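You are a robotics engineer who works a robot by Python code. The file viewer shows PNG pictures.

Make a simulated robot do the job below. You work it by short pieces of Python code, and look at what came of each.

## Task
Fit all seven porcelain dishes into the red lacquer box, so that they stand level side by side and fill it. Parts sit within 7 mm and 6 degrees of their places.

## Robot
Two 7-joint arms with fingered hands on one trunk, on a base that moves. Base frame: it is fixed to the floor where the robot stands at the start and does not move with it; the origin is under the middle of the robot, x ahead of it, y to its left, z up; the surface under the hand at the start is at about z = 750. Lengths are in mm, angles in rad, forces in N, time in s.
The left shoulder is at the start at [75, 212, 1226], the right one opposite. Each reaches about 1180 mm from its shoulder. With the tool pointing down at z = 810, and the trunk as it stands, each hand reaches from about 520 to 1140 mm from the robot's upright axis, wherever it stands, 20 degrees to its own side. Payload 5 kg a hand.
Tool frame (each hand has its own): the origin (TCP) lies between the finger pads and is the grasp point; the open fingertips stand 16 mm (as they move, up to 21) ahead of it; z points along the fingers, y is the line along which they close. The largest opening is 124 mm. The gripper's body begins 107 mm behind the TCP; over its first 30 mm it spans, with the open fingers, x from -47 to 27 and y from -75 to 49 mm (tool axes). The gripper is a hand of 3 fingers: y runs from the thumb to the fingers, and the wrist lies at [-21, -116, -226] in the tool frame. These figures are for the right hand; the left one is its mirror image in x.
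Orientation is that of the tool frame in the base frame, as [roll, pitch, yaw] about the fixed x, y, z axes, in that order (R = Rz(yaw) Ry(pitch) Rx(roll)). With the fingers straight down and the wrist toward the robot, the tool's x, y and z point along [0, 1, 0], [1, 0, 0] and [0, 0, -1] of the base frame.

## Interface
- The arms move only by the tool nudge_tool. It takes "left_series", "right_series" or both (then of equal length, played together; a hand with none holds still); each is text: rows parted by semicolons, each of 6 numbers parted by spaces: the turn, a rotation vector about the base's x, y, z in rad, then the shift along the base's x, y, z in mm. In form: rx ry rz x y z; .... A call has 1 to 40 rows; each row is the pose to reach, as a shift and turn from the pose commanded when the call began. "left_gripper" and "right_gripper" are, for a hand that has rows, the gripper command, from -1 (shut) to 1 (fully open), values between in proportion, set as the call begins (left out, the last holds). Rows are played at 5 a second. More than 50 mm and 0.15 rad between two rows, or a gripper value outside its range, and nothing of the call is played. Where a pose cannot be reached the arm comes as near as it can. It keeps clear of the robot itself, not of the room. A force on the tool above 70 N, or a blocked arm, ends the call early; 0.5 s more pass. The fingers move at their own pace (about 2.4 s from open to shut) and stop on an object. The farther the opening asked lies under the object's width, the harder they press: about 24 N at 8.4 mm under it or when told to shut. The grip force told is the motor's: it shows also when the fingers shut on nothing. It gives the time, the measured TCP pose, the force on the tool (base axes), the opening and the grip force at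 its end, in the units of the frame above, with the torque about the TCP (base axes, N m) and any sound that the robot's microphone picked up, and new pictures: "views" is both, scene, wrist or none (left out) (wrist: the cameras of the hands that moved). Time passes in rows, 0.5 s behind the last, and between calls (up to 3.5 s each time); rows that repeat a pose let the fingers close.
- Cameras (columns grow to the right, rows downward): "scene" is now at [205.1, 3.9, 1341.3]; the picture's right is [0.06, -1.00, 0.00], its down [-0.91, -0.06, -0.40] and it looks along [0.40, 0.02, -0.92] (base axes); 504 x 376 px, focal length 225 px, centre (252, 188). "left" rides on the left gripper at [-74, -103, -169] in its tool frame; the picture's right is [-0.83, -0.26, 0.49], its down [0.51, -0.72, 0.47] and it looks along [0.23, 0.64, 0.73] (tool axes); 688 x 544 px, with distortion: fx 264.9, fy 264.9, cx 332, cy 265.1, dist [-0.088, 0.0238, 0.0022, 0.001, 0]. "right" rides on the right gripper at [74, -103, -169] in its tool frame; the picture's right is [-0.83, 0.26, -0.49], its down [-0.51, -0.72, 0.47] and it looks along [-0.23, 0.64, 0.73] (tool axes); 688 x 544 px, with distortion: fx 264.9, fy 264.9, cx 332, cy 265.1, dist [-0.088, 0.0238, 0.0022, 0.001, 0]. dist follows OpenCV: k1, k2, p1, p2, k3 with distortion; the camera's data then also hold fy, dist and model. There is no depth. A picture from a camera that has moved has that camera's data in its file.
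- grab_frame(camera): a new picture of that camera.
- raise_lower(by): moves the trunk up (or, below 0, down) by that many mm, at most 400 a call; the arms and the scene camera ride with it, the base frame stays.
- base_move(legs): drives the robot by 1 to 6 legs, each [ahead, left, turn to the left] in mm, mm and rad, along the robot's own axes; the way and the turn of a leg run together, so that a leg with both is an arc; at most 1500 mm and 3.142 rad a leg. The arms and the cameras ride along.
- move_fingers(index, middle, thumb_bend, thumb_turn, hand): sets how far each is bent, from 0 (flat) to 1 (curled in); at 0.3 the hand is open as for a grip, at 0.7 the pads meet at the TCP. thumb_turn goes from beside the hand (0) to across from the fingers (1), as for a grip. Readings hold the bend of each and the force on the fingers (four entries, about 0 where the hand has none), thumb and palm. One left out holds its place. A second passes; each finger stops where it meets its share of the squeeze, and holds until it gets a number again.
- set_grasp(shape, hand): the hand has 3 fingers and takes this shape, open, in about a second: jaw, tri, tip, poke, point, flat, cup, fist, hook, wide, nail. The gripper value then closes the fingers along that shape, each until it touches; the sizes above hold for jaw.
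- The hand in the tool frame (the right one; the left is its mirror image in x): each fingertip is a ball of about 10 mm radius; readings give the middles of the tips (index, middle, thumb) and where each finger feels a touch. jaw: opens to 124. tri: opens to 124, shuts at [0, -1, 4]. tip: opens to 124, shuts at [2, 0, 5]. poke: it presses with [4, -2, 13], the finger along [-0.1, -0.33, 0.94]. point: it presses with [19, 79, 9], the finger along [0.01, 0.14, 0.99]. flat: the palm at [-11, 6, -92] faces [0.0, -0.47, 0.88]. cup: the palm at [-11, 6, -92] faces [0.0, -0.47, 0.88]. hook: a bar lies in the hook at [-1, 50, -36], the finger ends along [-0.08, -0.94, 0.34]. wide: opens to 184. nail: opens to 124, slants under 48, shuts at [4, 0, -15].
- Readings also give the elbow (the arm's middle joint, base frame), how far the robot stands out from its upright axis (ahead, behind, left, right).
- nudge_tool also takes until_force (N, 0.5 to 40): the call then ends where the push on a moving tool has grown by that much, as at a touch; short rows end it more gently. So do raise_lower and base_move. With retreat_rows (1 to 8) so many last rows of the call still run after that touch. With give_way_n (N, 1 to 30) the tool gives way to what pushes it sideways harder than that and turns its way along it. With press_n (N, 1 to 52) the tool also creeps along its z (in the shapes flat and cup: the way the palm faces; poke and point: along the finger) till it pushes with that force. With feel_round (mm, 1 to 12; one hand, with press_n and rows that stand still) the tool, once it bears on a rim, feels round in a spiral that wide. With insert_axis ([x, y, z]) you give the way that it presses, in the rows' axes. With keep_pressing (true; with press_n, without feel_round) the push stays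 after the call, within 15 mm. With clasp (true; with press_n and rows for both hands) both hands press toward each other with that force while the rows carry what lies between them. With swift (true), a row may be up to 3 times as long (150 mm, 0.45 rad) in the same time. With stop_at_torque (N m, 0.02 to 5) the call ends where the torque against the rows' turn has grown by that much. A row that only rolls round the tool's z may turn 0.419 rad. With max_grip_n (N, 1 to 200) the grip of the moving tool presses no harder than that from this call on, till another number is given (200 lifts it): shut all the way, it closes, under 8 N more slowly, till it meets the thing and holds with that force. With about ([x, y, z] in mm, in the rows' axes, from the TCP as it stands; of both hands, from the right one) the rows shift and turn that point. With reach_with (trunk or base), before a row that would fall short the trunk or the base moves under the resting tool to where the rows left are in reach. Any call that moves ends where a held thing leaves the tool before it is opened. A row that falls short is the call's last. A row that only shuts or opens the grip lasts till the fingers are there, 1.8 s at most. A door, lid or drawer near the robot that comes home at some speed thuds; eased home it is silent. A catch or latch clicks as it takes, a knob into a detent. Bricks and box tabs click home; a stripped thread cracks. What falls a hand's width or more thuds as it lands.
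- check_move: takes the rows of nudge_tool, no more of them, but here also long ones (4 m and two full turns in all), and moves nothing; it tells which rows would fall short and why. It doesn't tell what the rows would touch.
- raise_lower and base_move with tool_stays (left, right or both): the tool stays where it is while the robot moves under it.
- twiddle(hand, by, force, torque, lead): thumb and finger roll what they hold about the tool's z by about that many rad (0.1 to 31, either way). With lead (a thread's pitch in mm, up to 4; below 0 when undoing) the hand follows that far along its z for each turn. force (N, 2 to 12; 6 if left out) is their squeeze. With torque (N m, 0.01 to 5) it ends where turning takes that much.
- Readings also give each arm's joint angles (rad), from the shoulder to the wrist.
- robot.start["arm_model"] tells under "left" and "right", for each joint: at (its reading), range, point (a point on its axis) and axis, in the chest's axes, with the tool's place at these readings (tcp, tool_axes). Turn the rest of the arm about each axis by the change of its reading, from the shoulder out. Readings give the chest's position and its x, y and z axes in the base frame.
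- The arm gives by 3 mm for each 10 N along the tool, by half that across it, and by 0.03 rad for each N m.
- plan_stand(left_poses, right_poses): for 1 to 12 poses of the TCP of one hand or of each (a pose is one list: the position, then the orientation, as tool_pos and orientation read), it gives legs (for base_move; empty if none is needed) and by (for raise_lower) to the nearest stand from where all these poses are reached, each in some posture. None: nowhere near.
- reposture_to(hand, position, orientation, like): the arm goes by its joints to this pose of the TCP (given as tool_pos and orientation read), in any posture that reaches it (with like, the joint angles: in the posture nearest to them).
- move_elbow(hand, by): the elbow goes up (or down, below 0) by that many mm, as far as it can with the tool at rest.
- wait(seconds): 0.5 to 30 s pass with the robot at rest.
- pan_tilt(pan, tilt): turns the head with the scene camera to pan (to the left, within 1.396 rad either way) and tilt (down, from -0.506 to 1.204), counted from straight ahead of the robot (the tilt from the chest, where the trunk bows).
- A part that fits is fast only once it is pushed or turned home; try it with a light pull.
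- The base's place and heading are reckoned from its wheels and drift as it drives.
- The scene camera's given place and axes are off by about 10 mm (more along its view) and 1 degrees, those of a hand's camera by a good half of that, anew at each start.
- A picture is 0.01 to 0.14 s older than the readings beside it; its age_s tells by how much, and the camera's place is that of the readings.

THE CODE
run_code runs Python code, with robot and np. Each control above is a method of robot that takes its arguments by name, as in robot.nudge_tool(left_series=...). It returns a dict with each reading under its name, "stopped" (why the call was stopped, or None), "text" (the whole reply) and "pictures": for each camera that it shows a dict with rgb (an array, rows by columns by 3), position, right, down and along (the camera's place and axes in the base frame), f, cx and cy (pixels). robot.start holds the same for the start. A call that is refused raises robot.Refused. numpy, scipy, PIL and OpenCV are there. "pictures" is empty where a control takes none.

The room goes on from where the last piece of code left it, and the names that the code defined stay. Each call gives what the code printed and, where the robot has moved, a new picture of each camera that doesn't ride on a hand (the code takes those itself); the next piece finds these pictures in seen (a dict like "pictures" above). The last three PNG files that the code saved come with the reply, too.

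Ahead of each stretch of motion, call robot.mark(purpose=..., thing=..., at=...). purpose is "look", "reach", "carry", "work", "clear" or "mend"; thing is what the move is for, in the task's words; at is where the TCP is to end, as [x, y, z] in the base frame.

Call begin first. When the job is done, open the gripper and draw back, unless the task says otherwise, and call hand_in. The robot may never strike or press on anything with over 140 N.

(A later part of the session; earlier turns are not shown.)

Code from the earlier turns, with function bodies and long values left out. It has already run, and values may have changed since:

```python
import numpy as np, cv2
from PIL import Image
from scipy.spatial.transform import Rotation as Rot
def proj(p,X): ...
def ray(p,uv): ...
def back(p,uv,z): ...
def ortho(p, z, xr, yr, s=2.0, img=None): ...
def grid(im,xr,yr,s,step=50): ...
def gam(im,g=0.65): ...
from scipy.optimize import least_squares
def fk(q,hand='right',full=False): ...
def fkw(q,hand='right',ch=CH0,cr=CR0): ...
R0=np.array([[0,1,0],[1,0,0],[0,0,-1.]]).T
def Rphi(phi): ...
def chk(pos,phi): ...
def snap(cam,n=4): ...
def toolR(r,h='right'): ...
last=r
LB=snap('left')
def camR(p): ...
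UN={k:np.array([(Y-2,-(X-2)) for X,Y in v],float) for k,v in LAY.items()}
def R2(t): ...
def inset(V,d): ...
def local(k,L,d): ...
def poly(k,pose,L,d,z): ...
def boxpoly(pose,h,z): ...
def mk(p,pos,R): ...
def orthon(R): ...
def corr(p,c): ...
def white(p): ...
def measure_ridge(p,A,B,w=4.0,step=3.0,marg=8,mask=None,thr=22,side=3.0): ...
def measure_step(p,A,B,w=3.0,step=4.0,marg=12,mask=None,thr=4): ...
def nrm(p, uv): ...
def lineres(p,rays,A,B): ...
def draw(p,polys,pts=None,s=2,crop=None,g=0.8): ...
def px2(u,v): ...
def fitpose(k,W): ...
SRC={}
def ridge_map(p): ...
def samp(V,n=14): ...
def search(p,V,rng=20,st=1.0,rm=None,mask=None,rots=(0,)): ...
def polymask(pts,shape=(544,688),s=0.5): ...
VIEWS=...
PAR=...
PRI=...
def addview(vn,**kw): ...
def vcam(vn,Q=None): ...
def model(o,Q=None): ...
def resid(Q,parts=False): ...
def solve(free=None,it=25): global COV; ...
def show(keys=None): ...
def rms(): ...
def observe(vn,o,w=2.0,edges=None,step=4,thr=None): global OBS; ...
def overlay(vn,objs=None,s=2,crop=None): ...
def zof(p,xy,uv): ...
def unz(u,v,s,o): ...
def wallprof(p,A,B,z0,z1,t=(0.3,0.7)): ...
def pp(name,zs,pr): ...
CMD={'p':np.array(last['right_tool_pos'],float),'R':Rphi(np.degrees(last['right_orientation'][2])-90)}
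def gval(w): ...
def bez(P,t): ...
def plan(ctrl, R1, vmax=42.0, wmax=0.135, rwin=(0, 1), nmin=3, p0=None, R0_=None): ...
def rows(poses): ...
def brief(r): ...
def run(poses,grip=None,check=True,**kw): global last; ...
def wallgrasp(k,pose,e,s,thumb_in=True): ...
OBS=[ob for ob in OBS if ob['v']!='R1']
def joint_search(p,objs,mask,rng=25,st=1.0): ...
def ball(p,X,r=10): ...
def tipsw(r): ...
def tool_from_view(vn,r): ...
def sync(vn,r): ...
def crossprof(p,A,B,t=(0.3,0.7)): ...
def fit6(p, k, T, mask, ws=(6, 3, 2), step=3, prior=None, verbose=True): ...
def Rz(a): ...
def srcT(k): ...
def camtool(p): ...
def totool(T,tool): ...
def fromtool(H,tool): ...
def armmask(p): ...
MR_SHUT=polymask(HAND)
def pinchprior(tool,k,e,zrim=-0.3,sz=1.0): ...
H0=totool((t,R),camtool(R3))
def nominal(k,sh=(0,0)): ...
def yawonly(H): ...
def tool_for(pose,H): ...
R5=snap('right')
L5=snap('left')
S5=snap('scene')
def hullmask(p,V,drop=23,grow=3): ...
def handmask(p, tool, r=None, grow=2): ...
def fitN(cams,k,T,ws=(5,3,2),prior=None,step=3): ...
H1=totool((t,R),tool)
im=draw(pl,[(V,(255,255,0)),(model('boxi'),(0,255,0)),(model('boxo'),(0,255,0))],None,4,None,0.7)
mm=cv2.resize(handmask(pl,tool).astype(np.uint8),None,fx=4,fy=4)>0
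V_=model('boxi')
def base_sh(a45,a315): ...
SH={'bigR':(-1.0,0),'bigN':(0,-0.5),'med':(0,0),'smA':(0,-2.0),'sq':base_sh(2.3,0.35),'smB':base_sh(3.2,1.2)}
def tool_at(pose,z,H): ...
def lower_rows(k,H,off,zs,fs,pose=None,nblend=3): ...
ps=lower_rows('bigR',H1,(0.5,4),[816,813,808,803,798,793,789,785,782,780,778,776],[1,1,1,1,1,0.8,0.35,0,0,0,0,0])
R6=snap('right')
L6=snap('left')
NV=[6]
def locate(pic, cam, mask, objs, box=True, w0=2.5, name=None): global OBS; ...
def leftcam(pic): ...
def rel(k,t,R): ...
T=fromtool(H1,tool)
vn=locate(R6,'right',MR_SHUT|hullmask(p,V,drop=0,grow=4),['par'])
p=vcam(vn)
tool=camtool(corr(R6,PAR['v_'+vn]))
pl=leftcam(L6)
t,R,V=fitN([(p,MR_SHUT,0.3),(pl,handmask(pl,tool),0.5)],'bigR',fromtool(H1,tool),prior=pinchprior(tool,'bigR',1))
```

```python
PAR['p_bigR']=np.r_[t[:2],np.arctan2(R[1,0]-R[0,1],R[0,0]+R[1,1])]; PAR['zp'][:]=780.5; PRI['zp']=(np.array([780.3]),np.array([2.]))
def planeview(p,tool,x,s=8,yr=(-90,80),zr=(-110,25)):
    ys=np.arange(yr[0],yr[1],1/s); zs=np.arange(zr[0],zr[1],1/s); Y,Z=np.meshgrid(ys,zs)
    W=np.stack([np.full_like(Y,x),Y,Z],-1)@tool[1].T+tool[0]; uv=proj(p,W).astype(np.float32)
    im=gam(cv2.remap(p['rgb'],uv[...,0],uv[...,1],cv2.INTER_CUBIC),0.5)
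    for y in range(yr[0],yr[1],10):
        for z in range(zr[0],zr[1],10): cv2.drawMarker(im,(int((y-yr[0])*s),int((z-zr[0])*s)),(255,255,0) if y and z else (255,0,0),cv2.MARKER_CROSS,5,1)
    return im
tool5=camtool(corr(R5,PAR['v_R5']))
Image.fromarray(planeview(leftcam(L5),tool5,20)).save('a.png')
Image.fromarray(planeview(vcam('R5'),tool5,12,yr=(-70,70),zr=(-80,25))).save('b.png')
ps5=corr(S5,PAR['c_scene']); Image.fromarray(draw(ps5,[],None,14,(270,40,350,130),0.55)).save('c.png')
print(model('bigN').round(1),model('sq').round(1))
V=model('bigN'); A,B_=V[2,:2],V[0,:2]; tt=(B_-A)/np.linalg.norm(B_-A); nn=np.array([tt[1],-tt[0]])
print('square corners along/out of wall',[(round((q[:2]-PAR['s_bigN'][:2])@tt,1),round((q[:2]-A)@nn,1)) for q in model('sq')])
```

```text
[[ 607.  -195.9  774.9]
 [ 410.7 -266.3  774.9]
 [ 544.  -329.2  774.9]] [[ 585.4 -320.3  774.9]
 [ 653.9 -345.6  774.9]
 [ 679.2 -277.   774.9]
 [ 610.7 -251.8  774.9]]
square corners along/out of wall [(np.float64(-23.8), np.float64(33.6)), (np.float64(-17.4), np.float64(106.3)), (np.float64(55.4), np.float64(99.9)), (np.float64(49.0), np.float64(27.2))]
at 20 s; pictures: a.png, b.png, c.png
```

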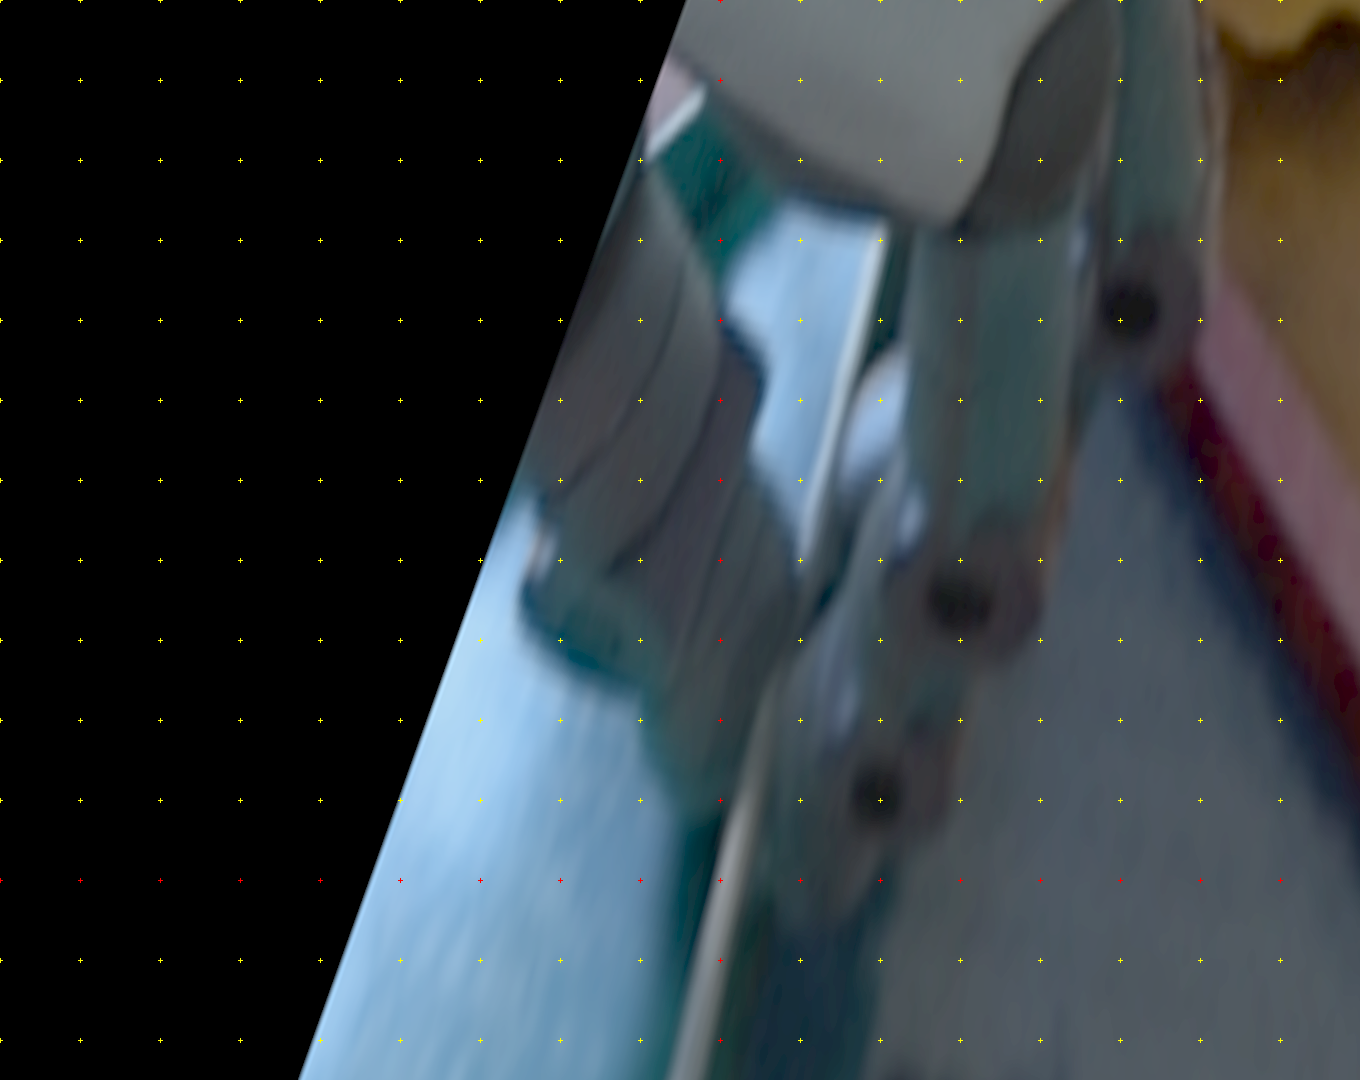

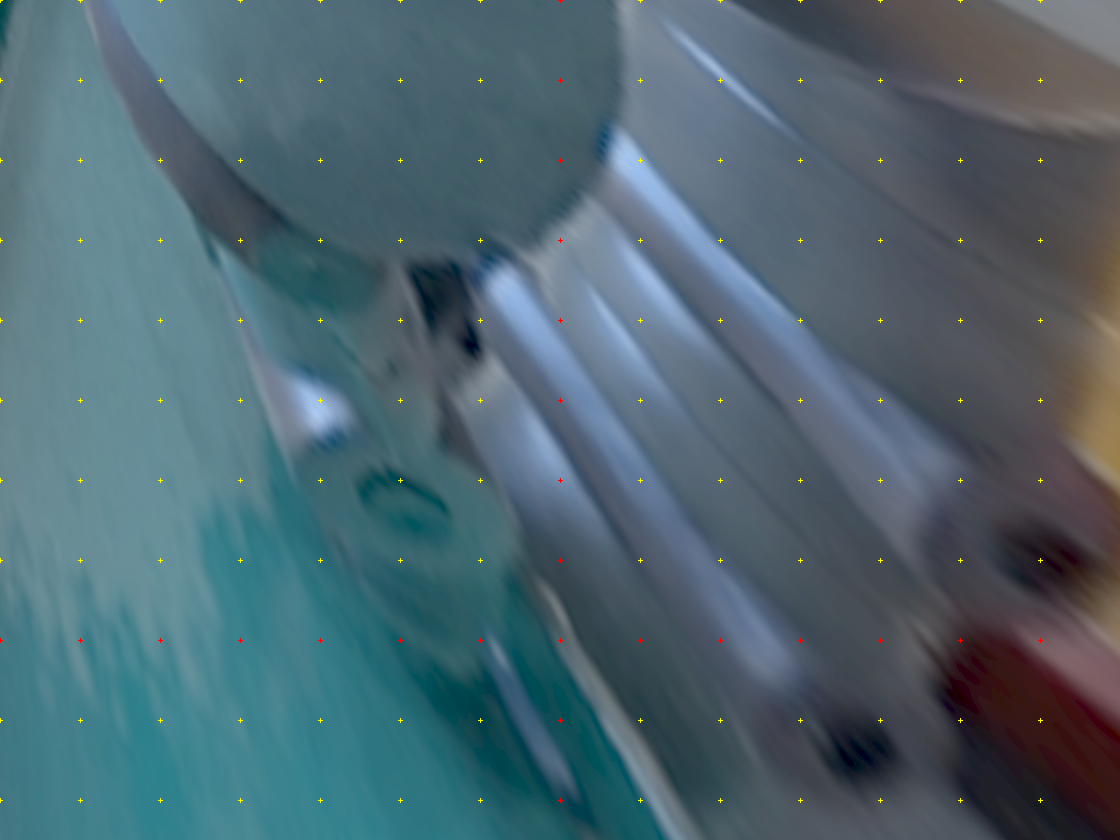

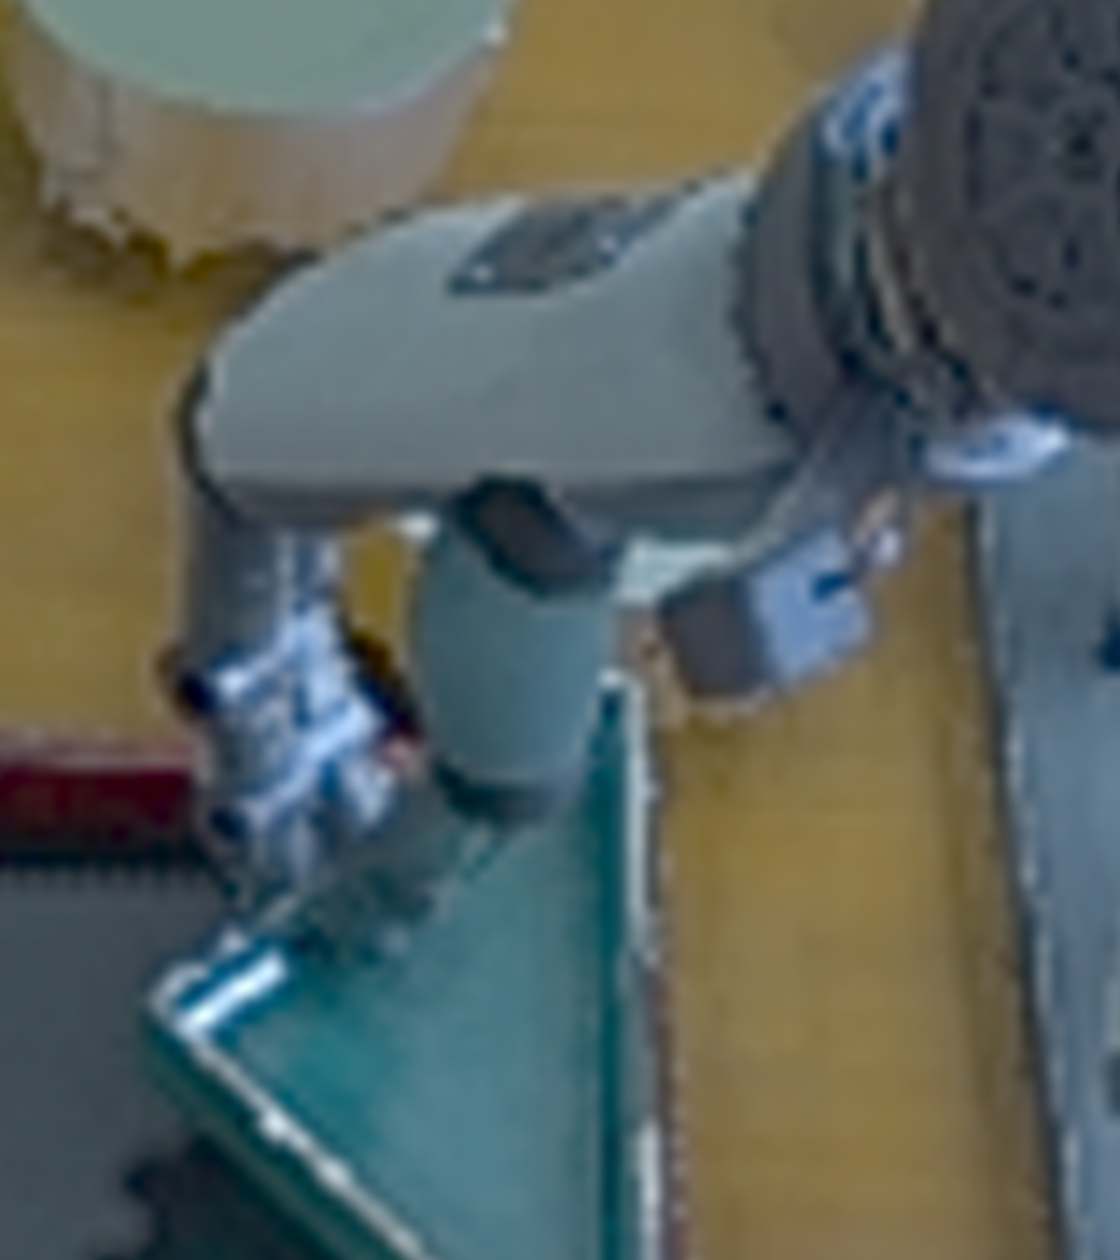

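```python
def path(ctrl,R1,vmax=42.,wmax=0.13,rwin=(0.1,0.8),v0=7.,v1=5.,acc=0.55):
    p0=CMD['p']; Ra=CMD['R']; t=np.linspace(0,1,600); C=bez([p0]+list(ctrl),t); s=np.r_[0,np.cumsum(np.linalg.norm(np.diff(C,axis=0),axis=1))]
    rv=Rot.from_matrix(R1@Ra.T).as_rotvec(); f=np.clip((s/s[-1]-rwin[0])/(rwin[1]-rwin[0]),0,1); f=0.5*f+0.5*f*f*(3-2*f)
    v=np.minimum(vmax,np.minimum(np.sqrt(v0**2+2*9*s),np.sqrt(v1**2+2*6*(s[-1]-s))))
    dc=np.maximum(np.diff(s)/v[1:],np.diff(f)*np.linalg.norm(rv)/wmax); cost=np.r_[0,np.cumsum(dc)]
    n=int(np.ceil(cost[-1])); out=[]
    for c in np.arange(1,n+1)/n*cost[-1]:
        out.append((np.array([np.interp(c,cost,C[:,j]) for j in range(3)]),Rot.from_rotvec(rv*np.interp(c,cost,f)).as_matrix()@Ra))
    return out
U=np.array([0,0,1.])
def release(name,w=16,up=30,shift=(0,0)):
    p0=CMD['p'].copy(); sh=np.r_[shift,0]; robot.mark(purpose='clear',thing=name,at=[float(v) for v in p0+sh+U*up])
    return run([(p0+sh*0.5,CMD['R']),(p0+sh,CMD['R'])]+[(p0+sh+U*up*f,CMD['R']) for f in (0.1,0.35,0.7,1)],grip=w,check=False)
def reach(name,c,ph,z=775.3,w=17,h=30):
    tgt=np.r_[c,z]; p0=CMD['p']; top=max(p0[2],z+30)+h
    robot.mark(purpose='reach',thing=name,at=[float(v) for v in tgt])
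    ps=path([np.r_[p0[:2],top],np.r_[c,top+10],np.r_[c,top],np.r_[c,z+35],tgt],Rphi(ph),rwin=(0.02,0.78),v0=12)
    lo=[np.linalg.norm(p[:2]-c) for p,_ in ps if p[2]<z+22]; print(len(ps),'rows; side offsets near the rim',np.round(lo,1))
    return run(ps,grip=w)
CMD['p'],CMD['R']=tool
r=release('near big triangular dish')
R8=snap('right'); L8=snap('left')
MR_HALF=MR_SHUT|polymask([(625,595),(650,530),(700,450),(790,350),(870,340),(1376,480),(1376,1088),(1330,1088),(1020,820),(915,670),(770,765),(700,765),(630,730),(605,670),(670,630),(640,620)])
vn=locate(R8,'right',MR_HALF|hullmask(corr(R8,PAR['c_right']),model('p_bigR'),drop=0,grow=4),['par'])
t,R,V=fitN([(vcam(vn),MR_HALF,0.3),(leftcam(L8),handmask(leftcam(L8),camtool(R8)),0.5)],'bigR',(np.r_[PAR['p_bigR'][:2],780.5],Rz(PAR['p_bigR'][2]))); rel('bigR',t,R)
CMD['p'],CMD['R']=camtool(corr(R8,PAR['v_'+vn]))
c,ph=wallgrasp('med',PAR['s_med'],0,0,thumb_in=False); print(c,ph)
c=c+Rphi(ph)[:2,0]*3
r=reach('yellow triangular dish',c,ph)
R9=snap('right'); rR9=last
Image.fromarray(draw(corr(R9,PAR['c_right']),[(model('med'),(255,255,0))],None,2,None,0.7)).save('a.png')
```

```text
t 22.7 stop None pos [460.7, 160.1, 810.7] cmd [460.8 158.8 810.5] rot err [ 0.06  0.04 -0.06] F [0.6, -0.3, 0.2] M [0.03, -0.01, 0.01]
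  w 17.5 gf 0.0 ff [0.0, 0.0, 0.1, 0.1, 0.0, 0.0] tips [[8.1, 18.7, 4.8], [-14.4, 16.8, 4.2], [0.7, -18.0, 2.5]] elbow [61.5, -125.9, 852.1] q [0.995, 0.382, -0.436, 1.82, 0.75, -1.511, -0.195]
   ["right joints allow a turn about the tool's z of: [2.269, -3.142]"]
R8 v [ 0.55  1.02 -0.31] [-0.09  0.02  0.02] [('boxi', 1, 9, 0.28), ('boxi', 2, 33, -0.1), ('boxi', 3, 29, 0.16), ('boxo', 0, 34, -0.32), ('boxo', 1, 11, -0.31), ('boxo', 2, 36, 0.35), ('boxo', 3, 34, -0.13), ('par', 0, 19, 0.05), ('par', 1, 30, -0.05), ('par', 2, 19, 0.07), ('par', 3, 30, 0.05)]
fit bigR [421.2 128.6 781. ] rpy [-0.73 -0.2   0.08] sd [0.11 0.11 0.35] [0.5  0.51 0.1 ]
    [(0, 0, 59, -0.03), (0, 1, 14, 0.05), (0, 2, 44, -0.02), (1, 1, 12, 0.08), (1, 2, 14, 0.04)]
bigR off its nominal place by [-1.62 -0.46] turn 0.27 wanted [-1.  0.] z 781.0
[ 496.0467159  -105.16602528] 74.78503146184677
12 rows; side offsets near the rim [0.2 0.  0. ]
t 25.4 stop None pos [491.4, -102.0, 773.7] cmd [ 493.2 -104.4  775.3] rot err [ 0.11  0.27 -0.06] F [0.0, 0.6, 0.0] M [0.02, 0.03, 0.02]
  w 18.2 gf 0.0 ff [0.2, 0.0, 0.1, 0.0, 0.0, 0.1] tips [[8.1, 18.7, 4.8], [-14.8, 18.2, 3.1], [0.7, -18.0, 2.5]] elbow [46.7, -242.5, 916.5] q [1.042, 0.637, -0.26, 1.398, 1.299, -1.566, -1.122]
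   ["right joints allow a turn about the tool's z of: [5.061, -2.094]"]
at 25 s; pictures: scene, a.png
```

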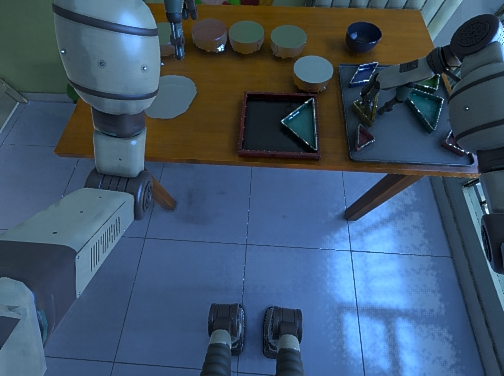

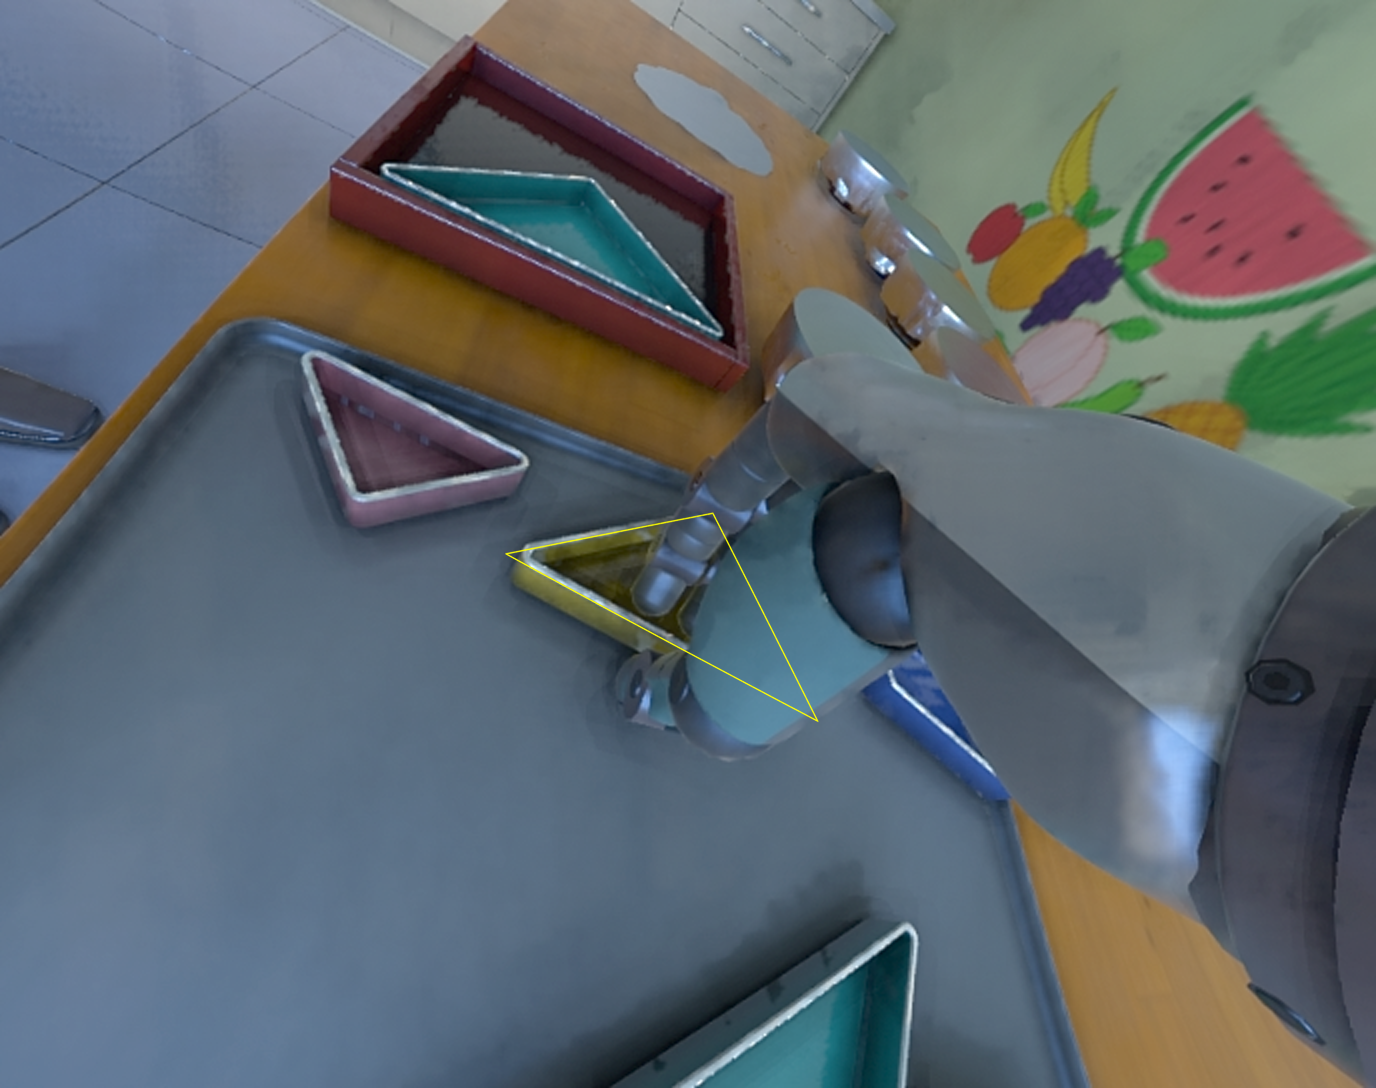

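```python
print('cam-derived tool',camtool(R9)[0].round(1),last['right_tool_pos'])
addview('R9',p=R9,cam='right',mask=MR_HALF)
PAR['p_bigR']=np.r_[t[:2],np.radians(0.0)]
VIEWS['R7']['mask0']=VIEWS['R7']['mask']
def obs_unmasked(vn,o,mask,w=2.5):
    m0=VIEWS[vn]['mask']; VIEWS[vn]['mask']=mask; observe(vn,o,w=w,step=3); VIEWS[vn]['mask']=m0
obs_unmasked('R8','p_bigR',MR_HALF); obs_unmasked('R7','p_bigR',MR_SHUT)
addview('L8',p=L8,cam='left',mask=handmask(leftcam(L8),camtool(R8))); PAR['v_L8']=PAR['v_LB'].copy(); observe('L8','p_bigR',w=2,step=3)
for o in('boxi','boxo'): observe('L8',o,w=1.5,edges=[1,2,3])
observe('L8','par',w=2)
for w in (4,2):
    for o in('smB','bigN','med','par','p_bigR'): observe('R9',o,w=w,step=3)
    if w==2:
        observe('R9','boxo',w=1.5); observe('R9','boxi',w=1.5,edges=[1,2,3])
    print(solve())
rms(); show(['L','d','zr','zb','zp','hi','ho','box','c_right','c_left','c_scene','p_bigR']+['s_'+k for k in SRC]+[k for k in PAR if k.startswith('v_R')])
tool=camtool(corr(R9,PAR['v_R9'])); print(tool[0].round(2))
c,ph=wallgrasp('med',PAR['s_med'],0,0,thumb_in=False); print('wall in tool',tool[1].T@(np.r_[c,PAR['zr'][0]]-tool[0]),ph,np.degrees(Rot.from_matrix(tool[1]@R0.T).as_rotvec()))
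overlay('R9',s=3,crop=(130,0,560,544)).save('a.png')
```

```text
cam-derived tool [ 492.  -102.3  774.6] [491.4, -102.0, 773.7]
122.45542604391909
124.88836416652556
{'S0': (604, 0.18), 'S1': (459, 0.27), 'RA': (207, 0.15), 'RB': (499, 0.2), 'LA': (36, 0.15), 'LB': (197, 0.26), 'R1': (341, 0.26), 'R2': (345, 0.24), 'R5': (249, 0.31), 'R7': (385, 0.28), 'R8': (401, 0.22), 'L8': (188, 0.26), 'R9': (543, 0.23)}
L         [220.04] +- [0.27]
d         [2.32] +- [0.06]
zr        [774.74] +- [0.64]
zb        [777.24] +- [0.69]
zp        [781.06] +- [0.67]
hi        [110.74] +- [0.18]
ho        [120.31] +- [0.19]
box       [ 4.2247e+02  2.0302e+02 -1.1000e-01] +- [0.61 0.57 0.11]
c_right   [ 6.81  1.53  3.18 -0.27 -0.36  0.23] +- [0.52 0.65 0.69 0.07 0.06 0.08]
c_left    [ 1.51 -0.54 -4.84 -0.19  0.5  -0.23] +- [1.36 1.03 1.38 0.13 0.18 0.11]
c_scene   [-3.24  2.39  3.96  0.02 -0.62  0.21] +- [1.96 1.75 1.5  0.14 0.14 0.12]
p_bigR    [4.2057e+02 1.2922e+02 1.3000e-01] +- [0.53 0.53 0.12]
s_bigR    [ 384.08 -172.73   44.89] +- [0.54 0.55 0.13]
s_bigN    [ 520.82 -263.37  -70.2 ] +- [0.63 0.54 0.13]
s_med     [502.22 -82.12  29.89] +- [0.49 0.46 0.16]
s_smB     [379.51 -50.73 -10.37] +- [0.5  0.53 0.21]
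s_smA     [ 378.46 -320.98  -80.17] +- [0.76 0.72 0.51]
s_sq      [ 632.92 -298.54   24.85] +- [0.71 0.6  0.36]
s_par     [654.7  -90.64 -27.67] +- [0.55 0.52 0.12]
v_RA      [ 0.27 -0.28 -0.01  0.    0.02  0.01] +- [0.44 0.43 0.4  0.06 0.06 0.06]
v_RB      [-0.15  0.15  0.07  0.01 -0.03 -0.01] +- [0.43 0.4  0.37 0.05 0.05 0.04]
v_R1      [ 0.14  0.32 -0.07  0.03  0.   -0.03] +- [0.34 0.34 0.31 0.05 0.05 0.04]
v_R2      [ 0.19 -0.35  0.83  0.05  0.03  0.08] +- [0.34 0.34 0.28 0.05 0.05 0.04]
v_R5      [-0.08 -0.7  -0.1   0.04  0.01 -0.04] +- [0.34 0.33 0.27 0.05 0.05 0.04]
v_R7      [-0.01  0.24 -0.24 -0.01 -0.09  0.02] +- [0.31 0.29 0.27 0.05 0.05 0.03]
v_R8      [ 0.22  0.29 -0.13 -0.07  0.03  0.03] +- [0.32 0.3  0.27 0.05 0.05 0.04]
v_R9      [-0.43  0.37 -0.29 -0.06  0.01 -0.06] +- [0.32 0.31 0.27 0.04 0.05 0.04]
[ 491.74 -102.95  774.39]
wall in tool [-4.69227994 -0.75367312 -0.36544357] 74.89066233436122 [ 0.1242412   0.11977588 74.7102405 ]
at 25 s; pictures: a.png
```

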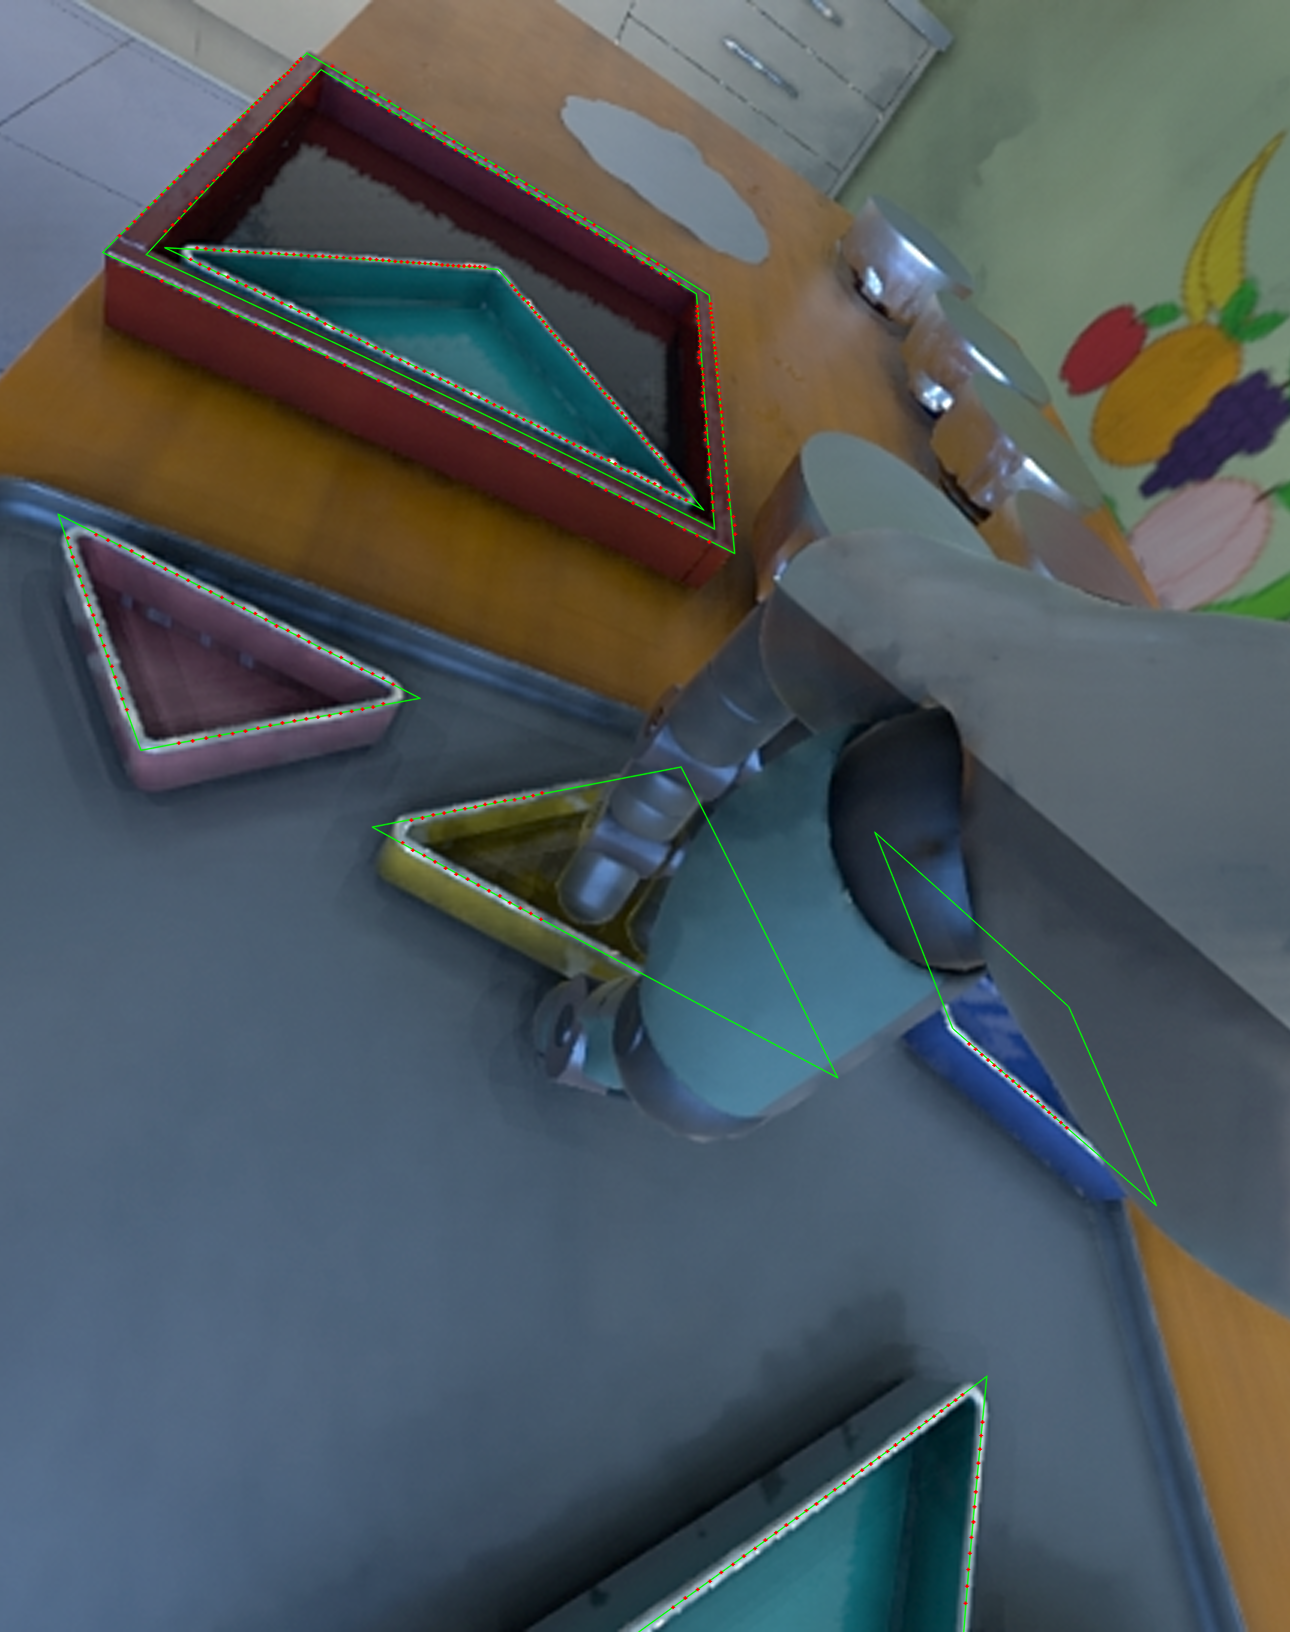

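```python
def pinch(name,k,e,tool,thumb_in,zt=774.5):
    c,ph=wallgrasp(k,PAR['s_'+k],e,0,thumb_in); w=tool[1].T@(np.r_[c,PAR['zr'][0]]-tool[0])
    CMD['p'],CMD['R']=tool; g=tool[0]+tool[1][:,1]*(w[1]+0.1); g[2]=zt
    robot.mark(purpose='reach',thing=name,at=[float(v) for v in g])
    r=run([(g,CMD['R'])]*3,grip=0,check=False)
    T=srcT(k); return totool(T,(g,CMD['R']))
def carry(name,k,H,off,zh=812,top=845,pose=None,rwin=(0.12,0.85)):
    pose=(nominal(k,SH[k]) if pose is None else pose)+np.r_[off,0]; xy,Rt=tool_for(pose,H); p0=CMD['p']
    robot.mark(purpose='carry',thing=name,at=[float(xy[0]),float(xy[1]),781.])
    ps=path([p0+U*45,np.r_[p0[:2],top],np.r_[(p0[:2]+xy)/2,top],np.r_[xy,top],np.r_[xy,zh]],Rt,vmax=38,wmax=0.12,rwin=rwin,v0=3,v1=4)
    print(len(ps),'rows',[(round(np.linalg.norm(p[:2]-p0[:2])),round(p[2])) for p,_ in ps])
    return run(ps)
H=pinch('yellow triangular dish','med',0,tool,False); print(H[0].round(1))
ff=last['right_finger forces']
if ff[4]>15 and ff[0]>3 and ff[1]>3:
    r=carry('yellow triangular dish','med',H,base_sh(0,5))
Rh=snap('right'); Lh=snap('left'); rh=last
Image.fromarray(draw(Rh,[],None,2,None,0.7)).save('a.png')
Image.fromarray(draw(Lh,[],None,4,(400,120,688,500),0.7)).save('b.png')
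```

```text
t 27.1 stop None pos [491.3, -103.8, 774.4] cmd [ 491.6 -103.6  774.5] rot err [ 0.05 -0.    0.13] F [-0.2, -0.8, 1.0] M [0.04, 0.01, 0.04]
  w 0.7 gf 23.9 ff [13.8, 6.4, 0.1, 0.0, 20.3, 0.0] tips [[6.8, 8.1, 4.5], [-17.0, 8.7, 4.5], [-0.1, -9.5, 2.8]] elbow [46.7, -242.5, 916.5] q [1.042, 0.639, -0.26, 1.398, 1.3, -1.567, -1.124]
   ['left_mean force: [-0.04, 0.35, 0.14]', 'right_mean force: [-0.34, -0.39, 0.45]', 'right_touch: [[7.2, 1.5, 3.3], [-15.6, 0.9, 4.7], [0.9, -2.3, 3.8]]', "right joints allow a turn about the tool's z of: [5.061, -2.094]"]
[-4.6 23.5 -0.3]
15 rows [(0, 782), (3, 799), (20, 817), (53, 829), (90, 835), (128, 838), (166, 839), (204, 840), (242, 839), (278, 837), (308, 834), (332, 830), (350, 824), (361, 818), (364, 812)]
t 30.5 stop None pos [472.9, 259.8, 812.7] cmd [472.5 259.4 812. ] rot err [ 0.15  0.02 -0.07] F [-0.7, 0.8, -0.8] M [-0.03, 0.04, 0.03]
  w 0.7 gf 24.1 ff [14.1, 8.1, 0.0, 0.0, 22.0, 0.0] tips [[8.5, 8.5, 4.8], [-17.0, 8.7, 4.5], [-0.1, -9.5, 2.8]] elbow [79.8, -67.6, 840.1] q [1.026, 0.253, -0.532, 1.789, 0.611, -1.454, -0.099]
   ['right_touch: [[8.4, 1.5, 4.2], [-16.3, 2.6, 3.5], [0.3, -1.4, 3.9]]', "right joints allow a turn about the tool's z of: [2.094, -3.316]"]
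at 30 s; pictures: scene, a.png, b.png
```

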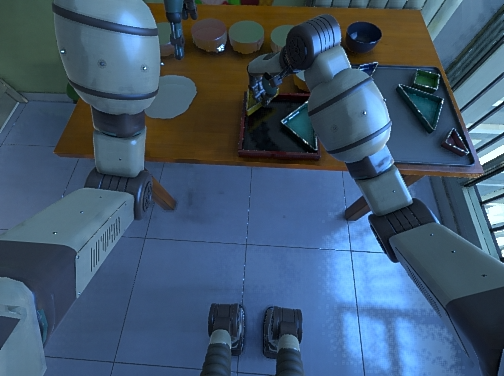

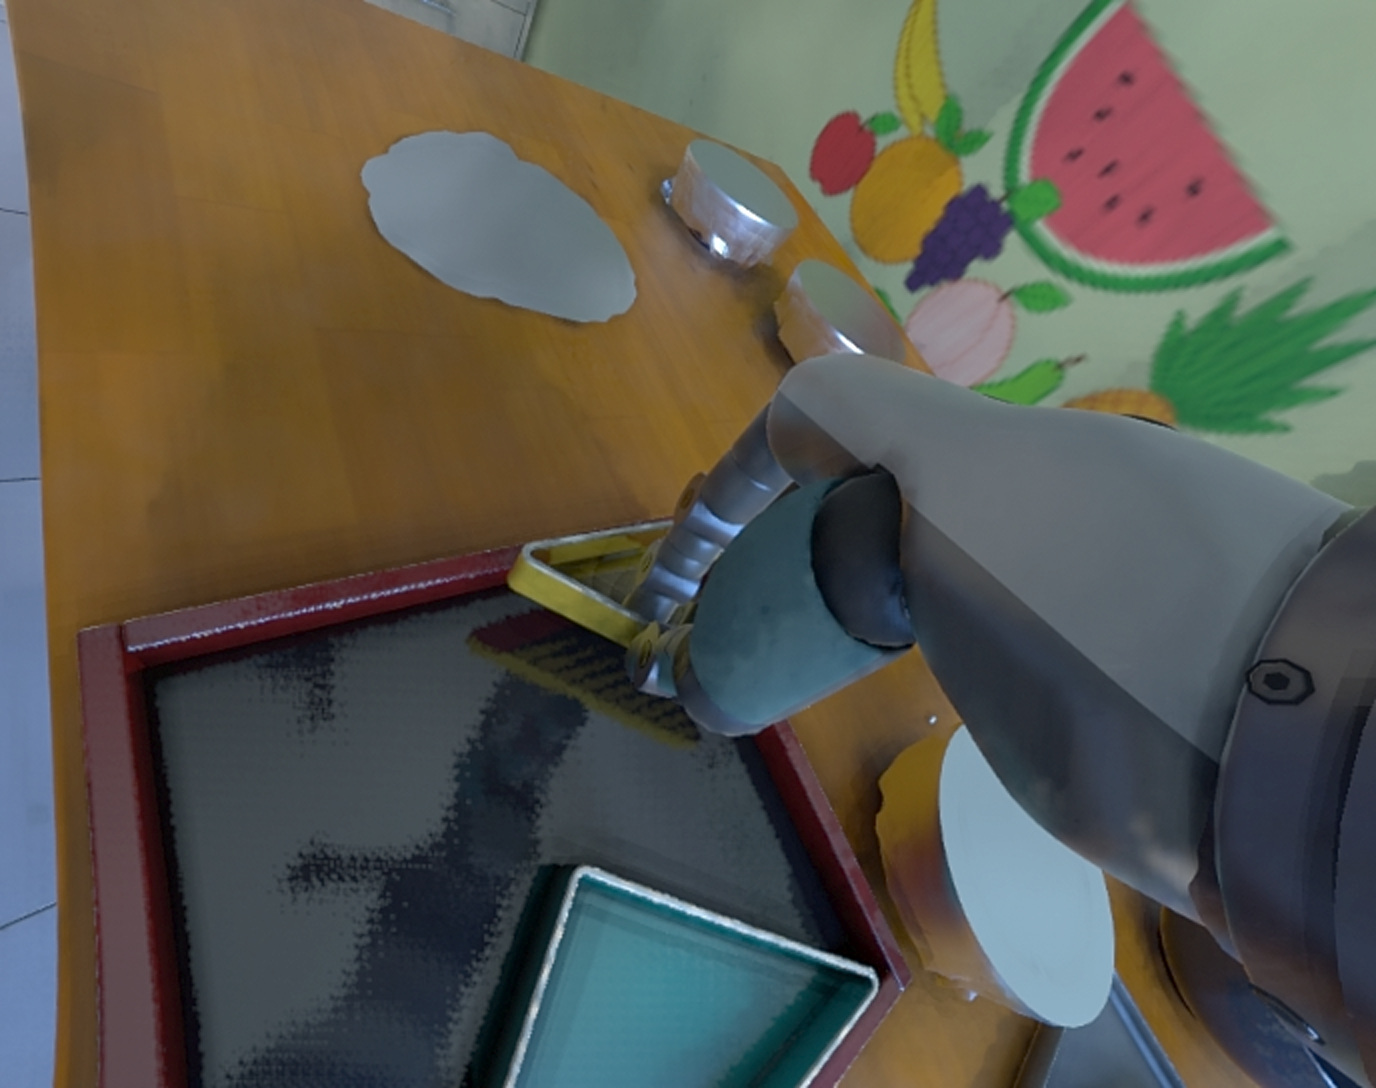

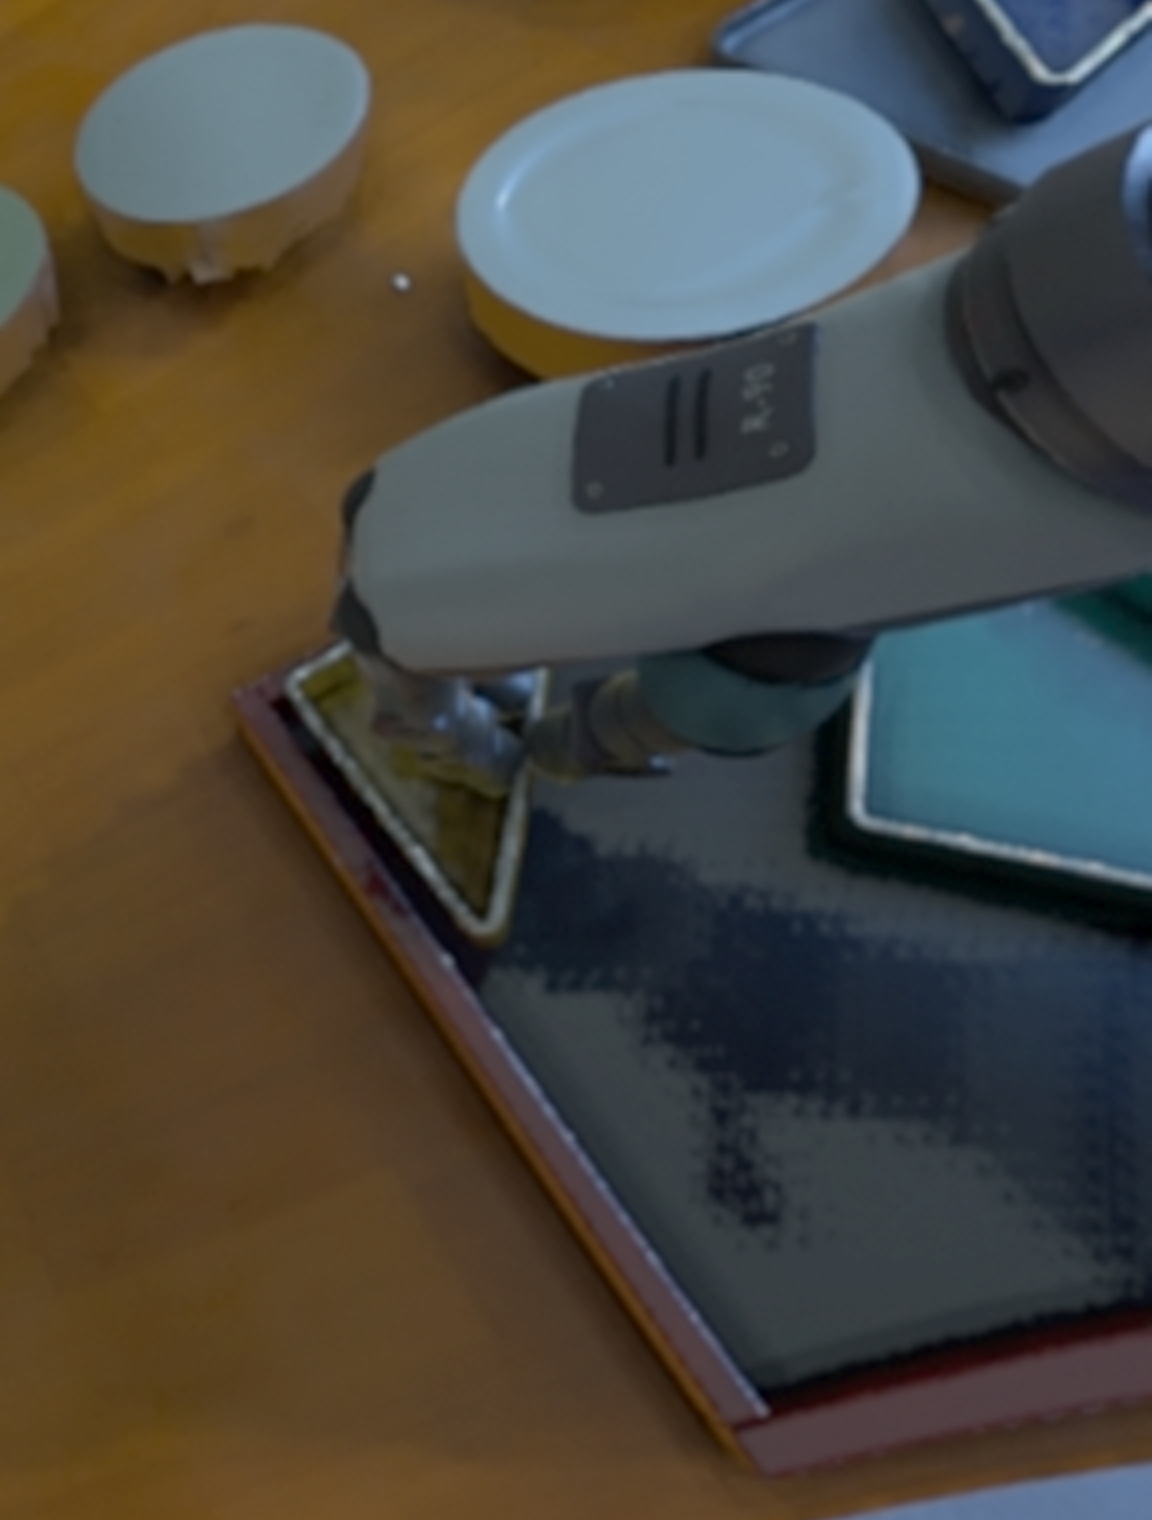

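```python
PLACED=['p_bigR']
def leftcam(pic): c=vcam('L8'); return mk(pic,c['position'],camR(c))
def heldV(k,T): return np.c_[local(k,220,PAR['d'][0]),np.zeros(len(UN[k]))]@T[1].T+T[0]
def measure_held(k,e,H,Rp,Lp,Sp=None,extra=None,drop=23,lmask=None,hm=None,pin=True):
    hm=MR_SHUT if hm is None else hm
    base=hm if extra is None else hm|extra
    tool=camtool(Rp); p=corr(Rp,PAR['c_right']); V=heldV(k,fromtool(H,tool))
    mk_=base|hullmask(p,V,drop=drop,grow=5)
    mb=mk_.copy()
    for o in PLACED: mb|=hullmask(p,model(o),drop=0,grow=3)
    NV[0]+=1; vn=f'R{NV[0]+3}'; addview(vn,p=Rp,cam='right',mask=mk_)
    global OBS
    for w in (2.5,1.5):
        VIEWS[vn]['mask']=mb
        for o in('boxi','boxo'): observe(vn,o,w=w)
        VIEWS[vn]['mask']=mk_
        for o in PLACED: observe(vn,o,w=w,step=3)
        keep=OBS; OBS=[ob for ob in OBS if ob['v']==vn]; solve(['v_'+vn]); OBS=keep
    print(vn,'v',PAR['v_'+vn][:3].round(2),np.degrees(PAR['v_'+vn][3:]).round(2),[(ob['o'],ob['e'],len(r),round(float(np.median(r)),2)) for ob,r in zip(OBS,resid(PAR,True)) if ob['v']==vn])
    p=vcam(vn); tool=camtool(corr(Rp,PAR['v_'+vn])); pl=leftcam(Lp); ml=handmask(pl,tool,grow=0) if lmask is None else lmask
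    t,R,V=fitN([(p,base,0.3),(pl,ml,0.4)],k,fromtool(H,tool),ws=(4,2.5,1.5),prior=pinchprior(tool,k,e) if pin else None); rel(k,t,R)
    Hn=totool((t,R),tool); print('in tool',Hn[0].round(1),'tool',tool[0].round(1))
    pl_=[(V,(255,255,0)),(model('boxi'),(0,255,0))]+[(model(o),(0,255,255)) for o in PLACED]
    Image.fromarray(draw(p,pl_,None,3,(20,140,540,544),0.7)).save('a.png')
    Image.fromarray(draw(pl,pl_,None,5,(440,195,688,500),0.6)).save('b.png')
    return Hn,tool,(t,R),vn
ML=polymask(np.array([(335,630),(350,480),(600,370),(1152,120),(1152,590),(870,650),(800,760),(670,785),(510,800),(380,730)])+[1600,480],s=0.25)
H,tool,T,vn=measure_held('med',0,H,Rh,Lh,lmask=ML)
```

```text
R12 v [-0.67 -0.63  0.75] [ 0.04 -0.02 -0.01] [('boxi', 1, 16, 0.07), ('boxi', 2, 16, 0.24), ('boxi', 3, 7, 0.4), ('boxo', 0, 4, -0.64), ('boxo', 1, 17, 0.6), ('boxo', 2, 4, 1.45), ('boxo', 3, 13, -0.78), ('p_bigR', 0, 15, -0.09), ('p_bigR', 1, 44, -0.35), ('p_bigR', 2, 16, -0.16)]
fit med [492.1 274.3 810. ] rpy [-4.99  4.01  0.39] sd [0.24 0.21 0.58] [1.02 0.42 0.3 ]
    [(0, 0, 8, 0.01), (0, 2, 20, -0.05), (1, 0, 12, -0.01), (1, 1, 4, 0.03), (1, 2, 23, 0.22)]
med off its nominal place by [-3.84 -1.91] turn 0.67 wanted [0 0] z 810.0
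in tool [-3.7 24.2  2.3] tool [472.2 259.9 812.3]
at 30 s; pictures: a.png, b.png
```

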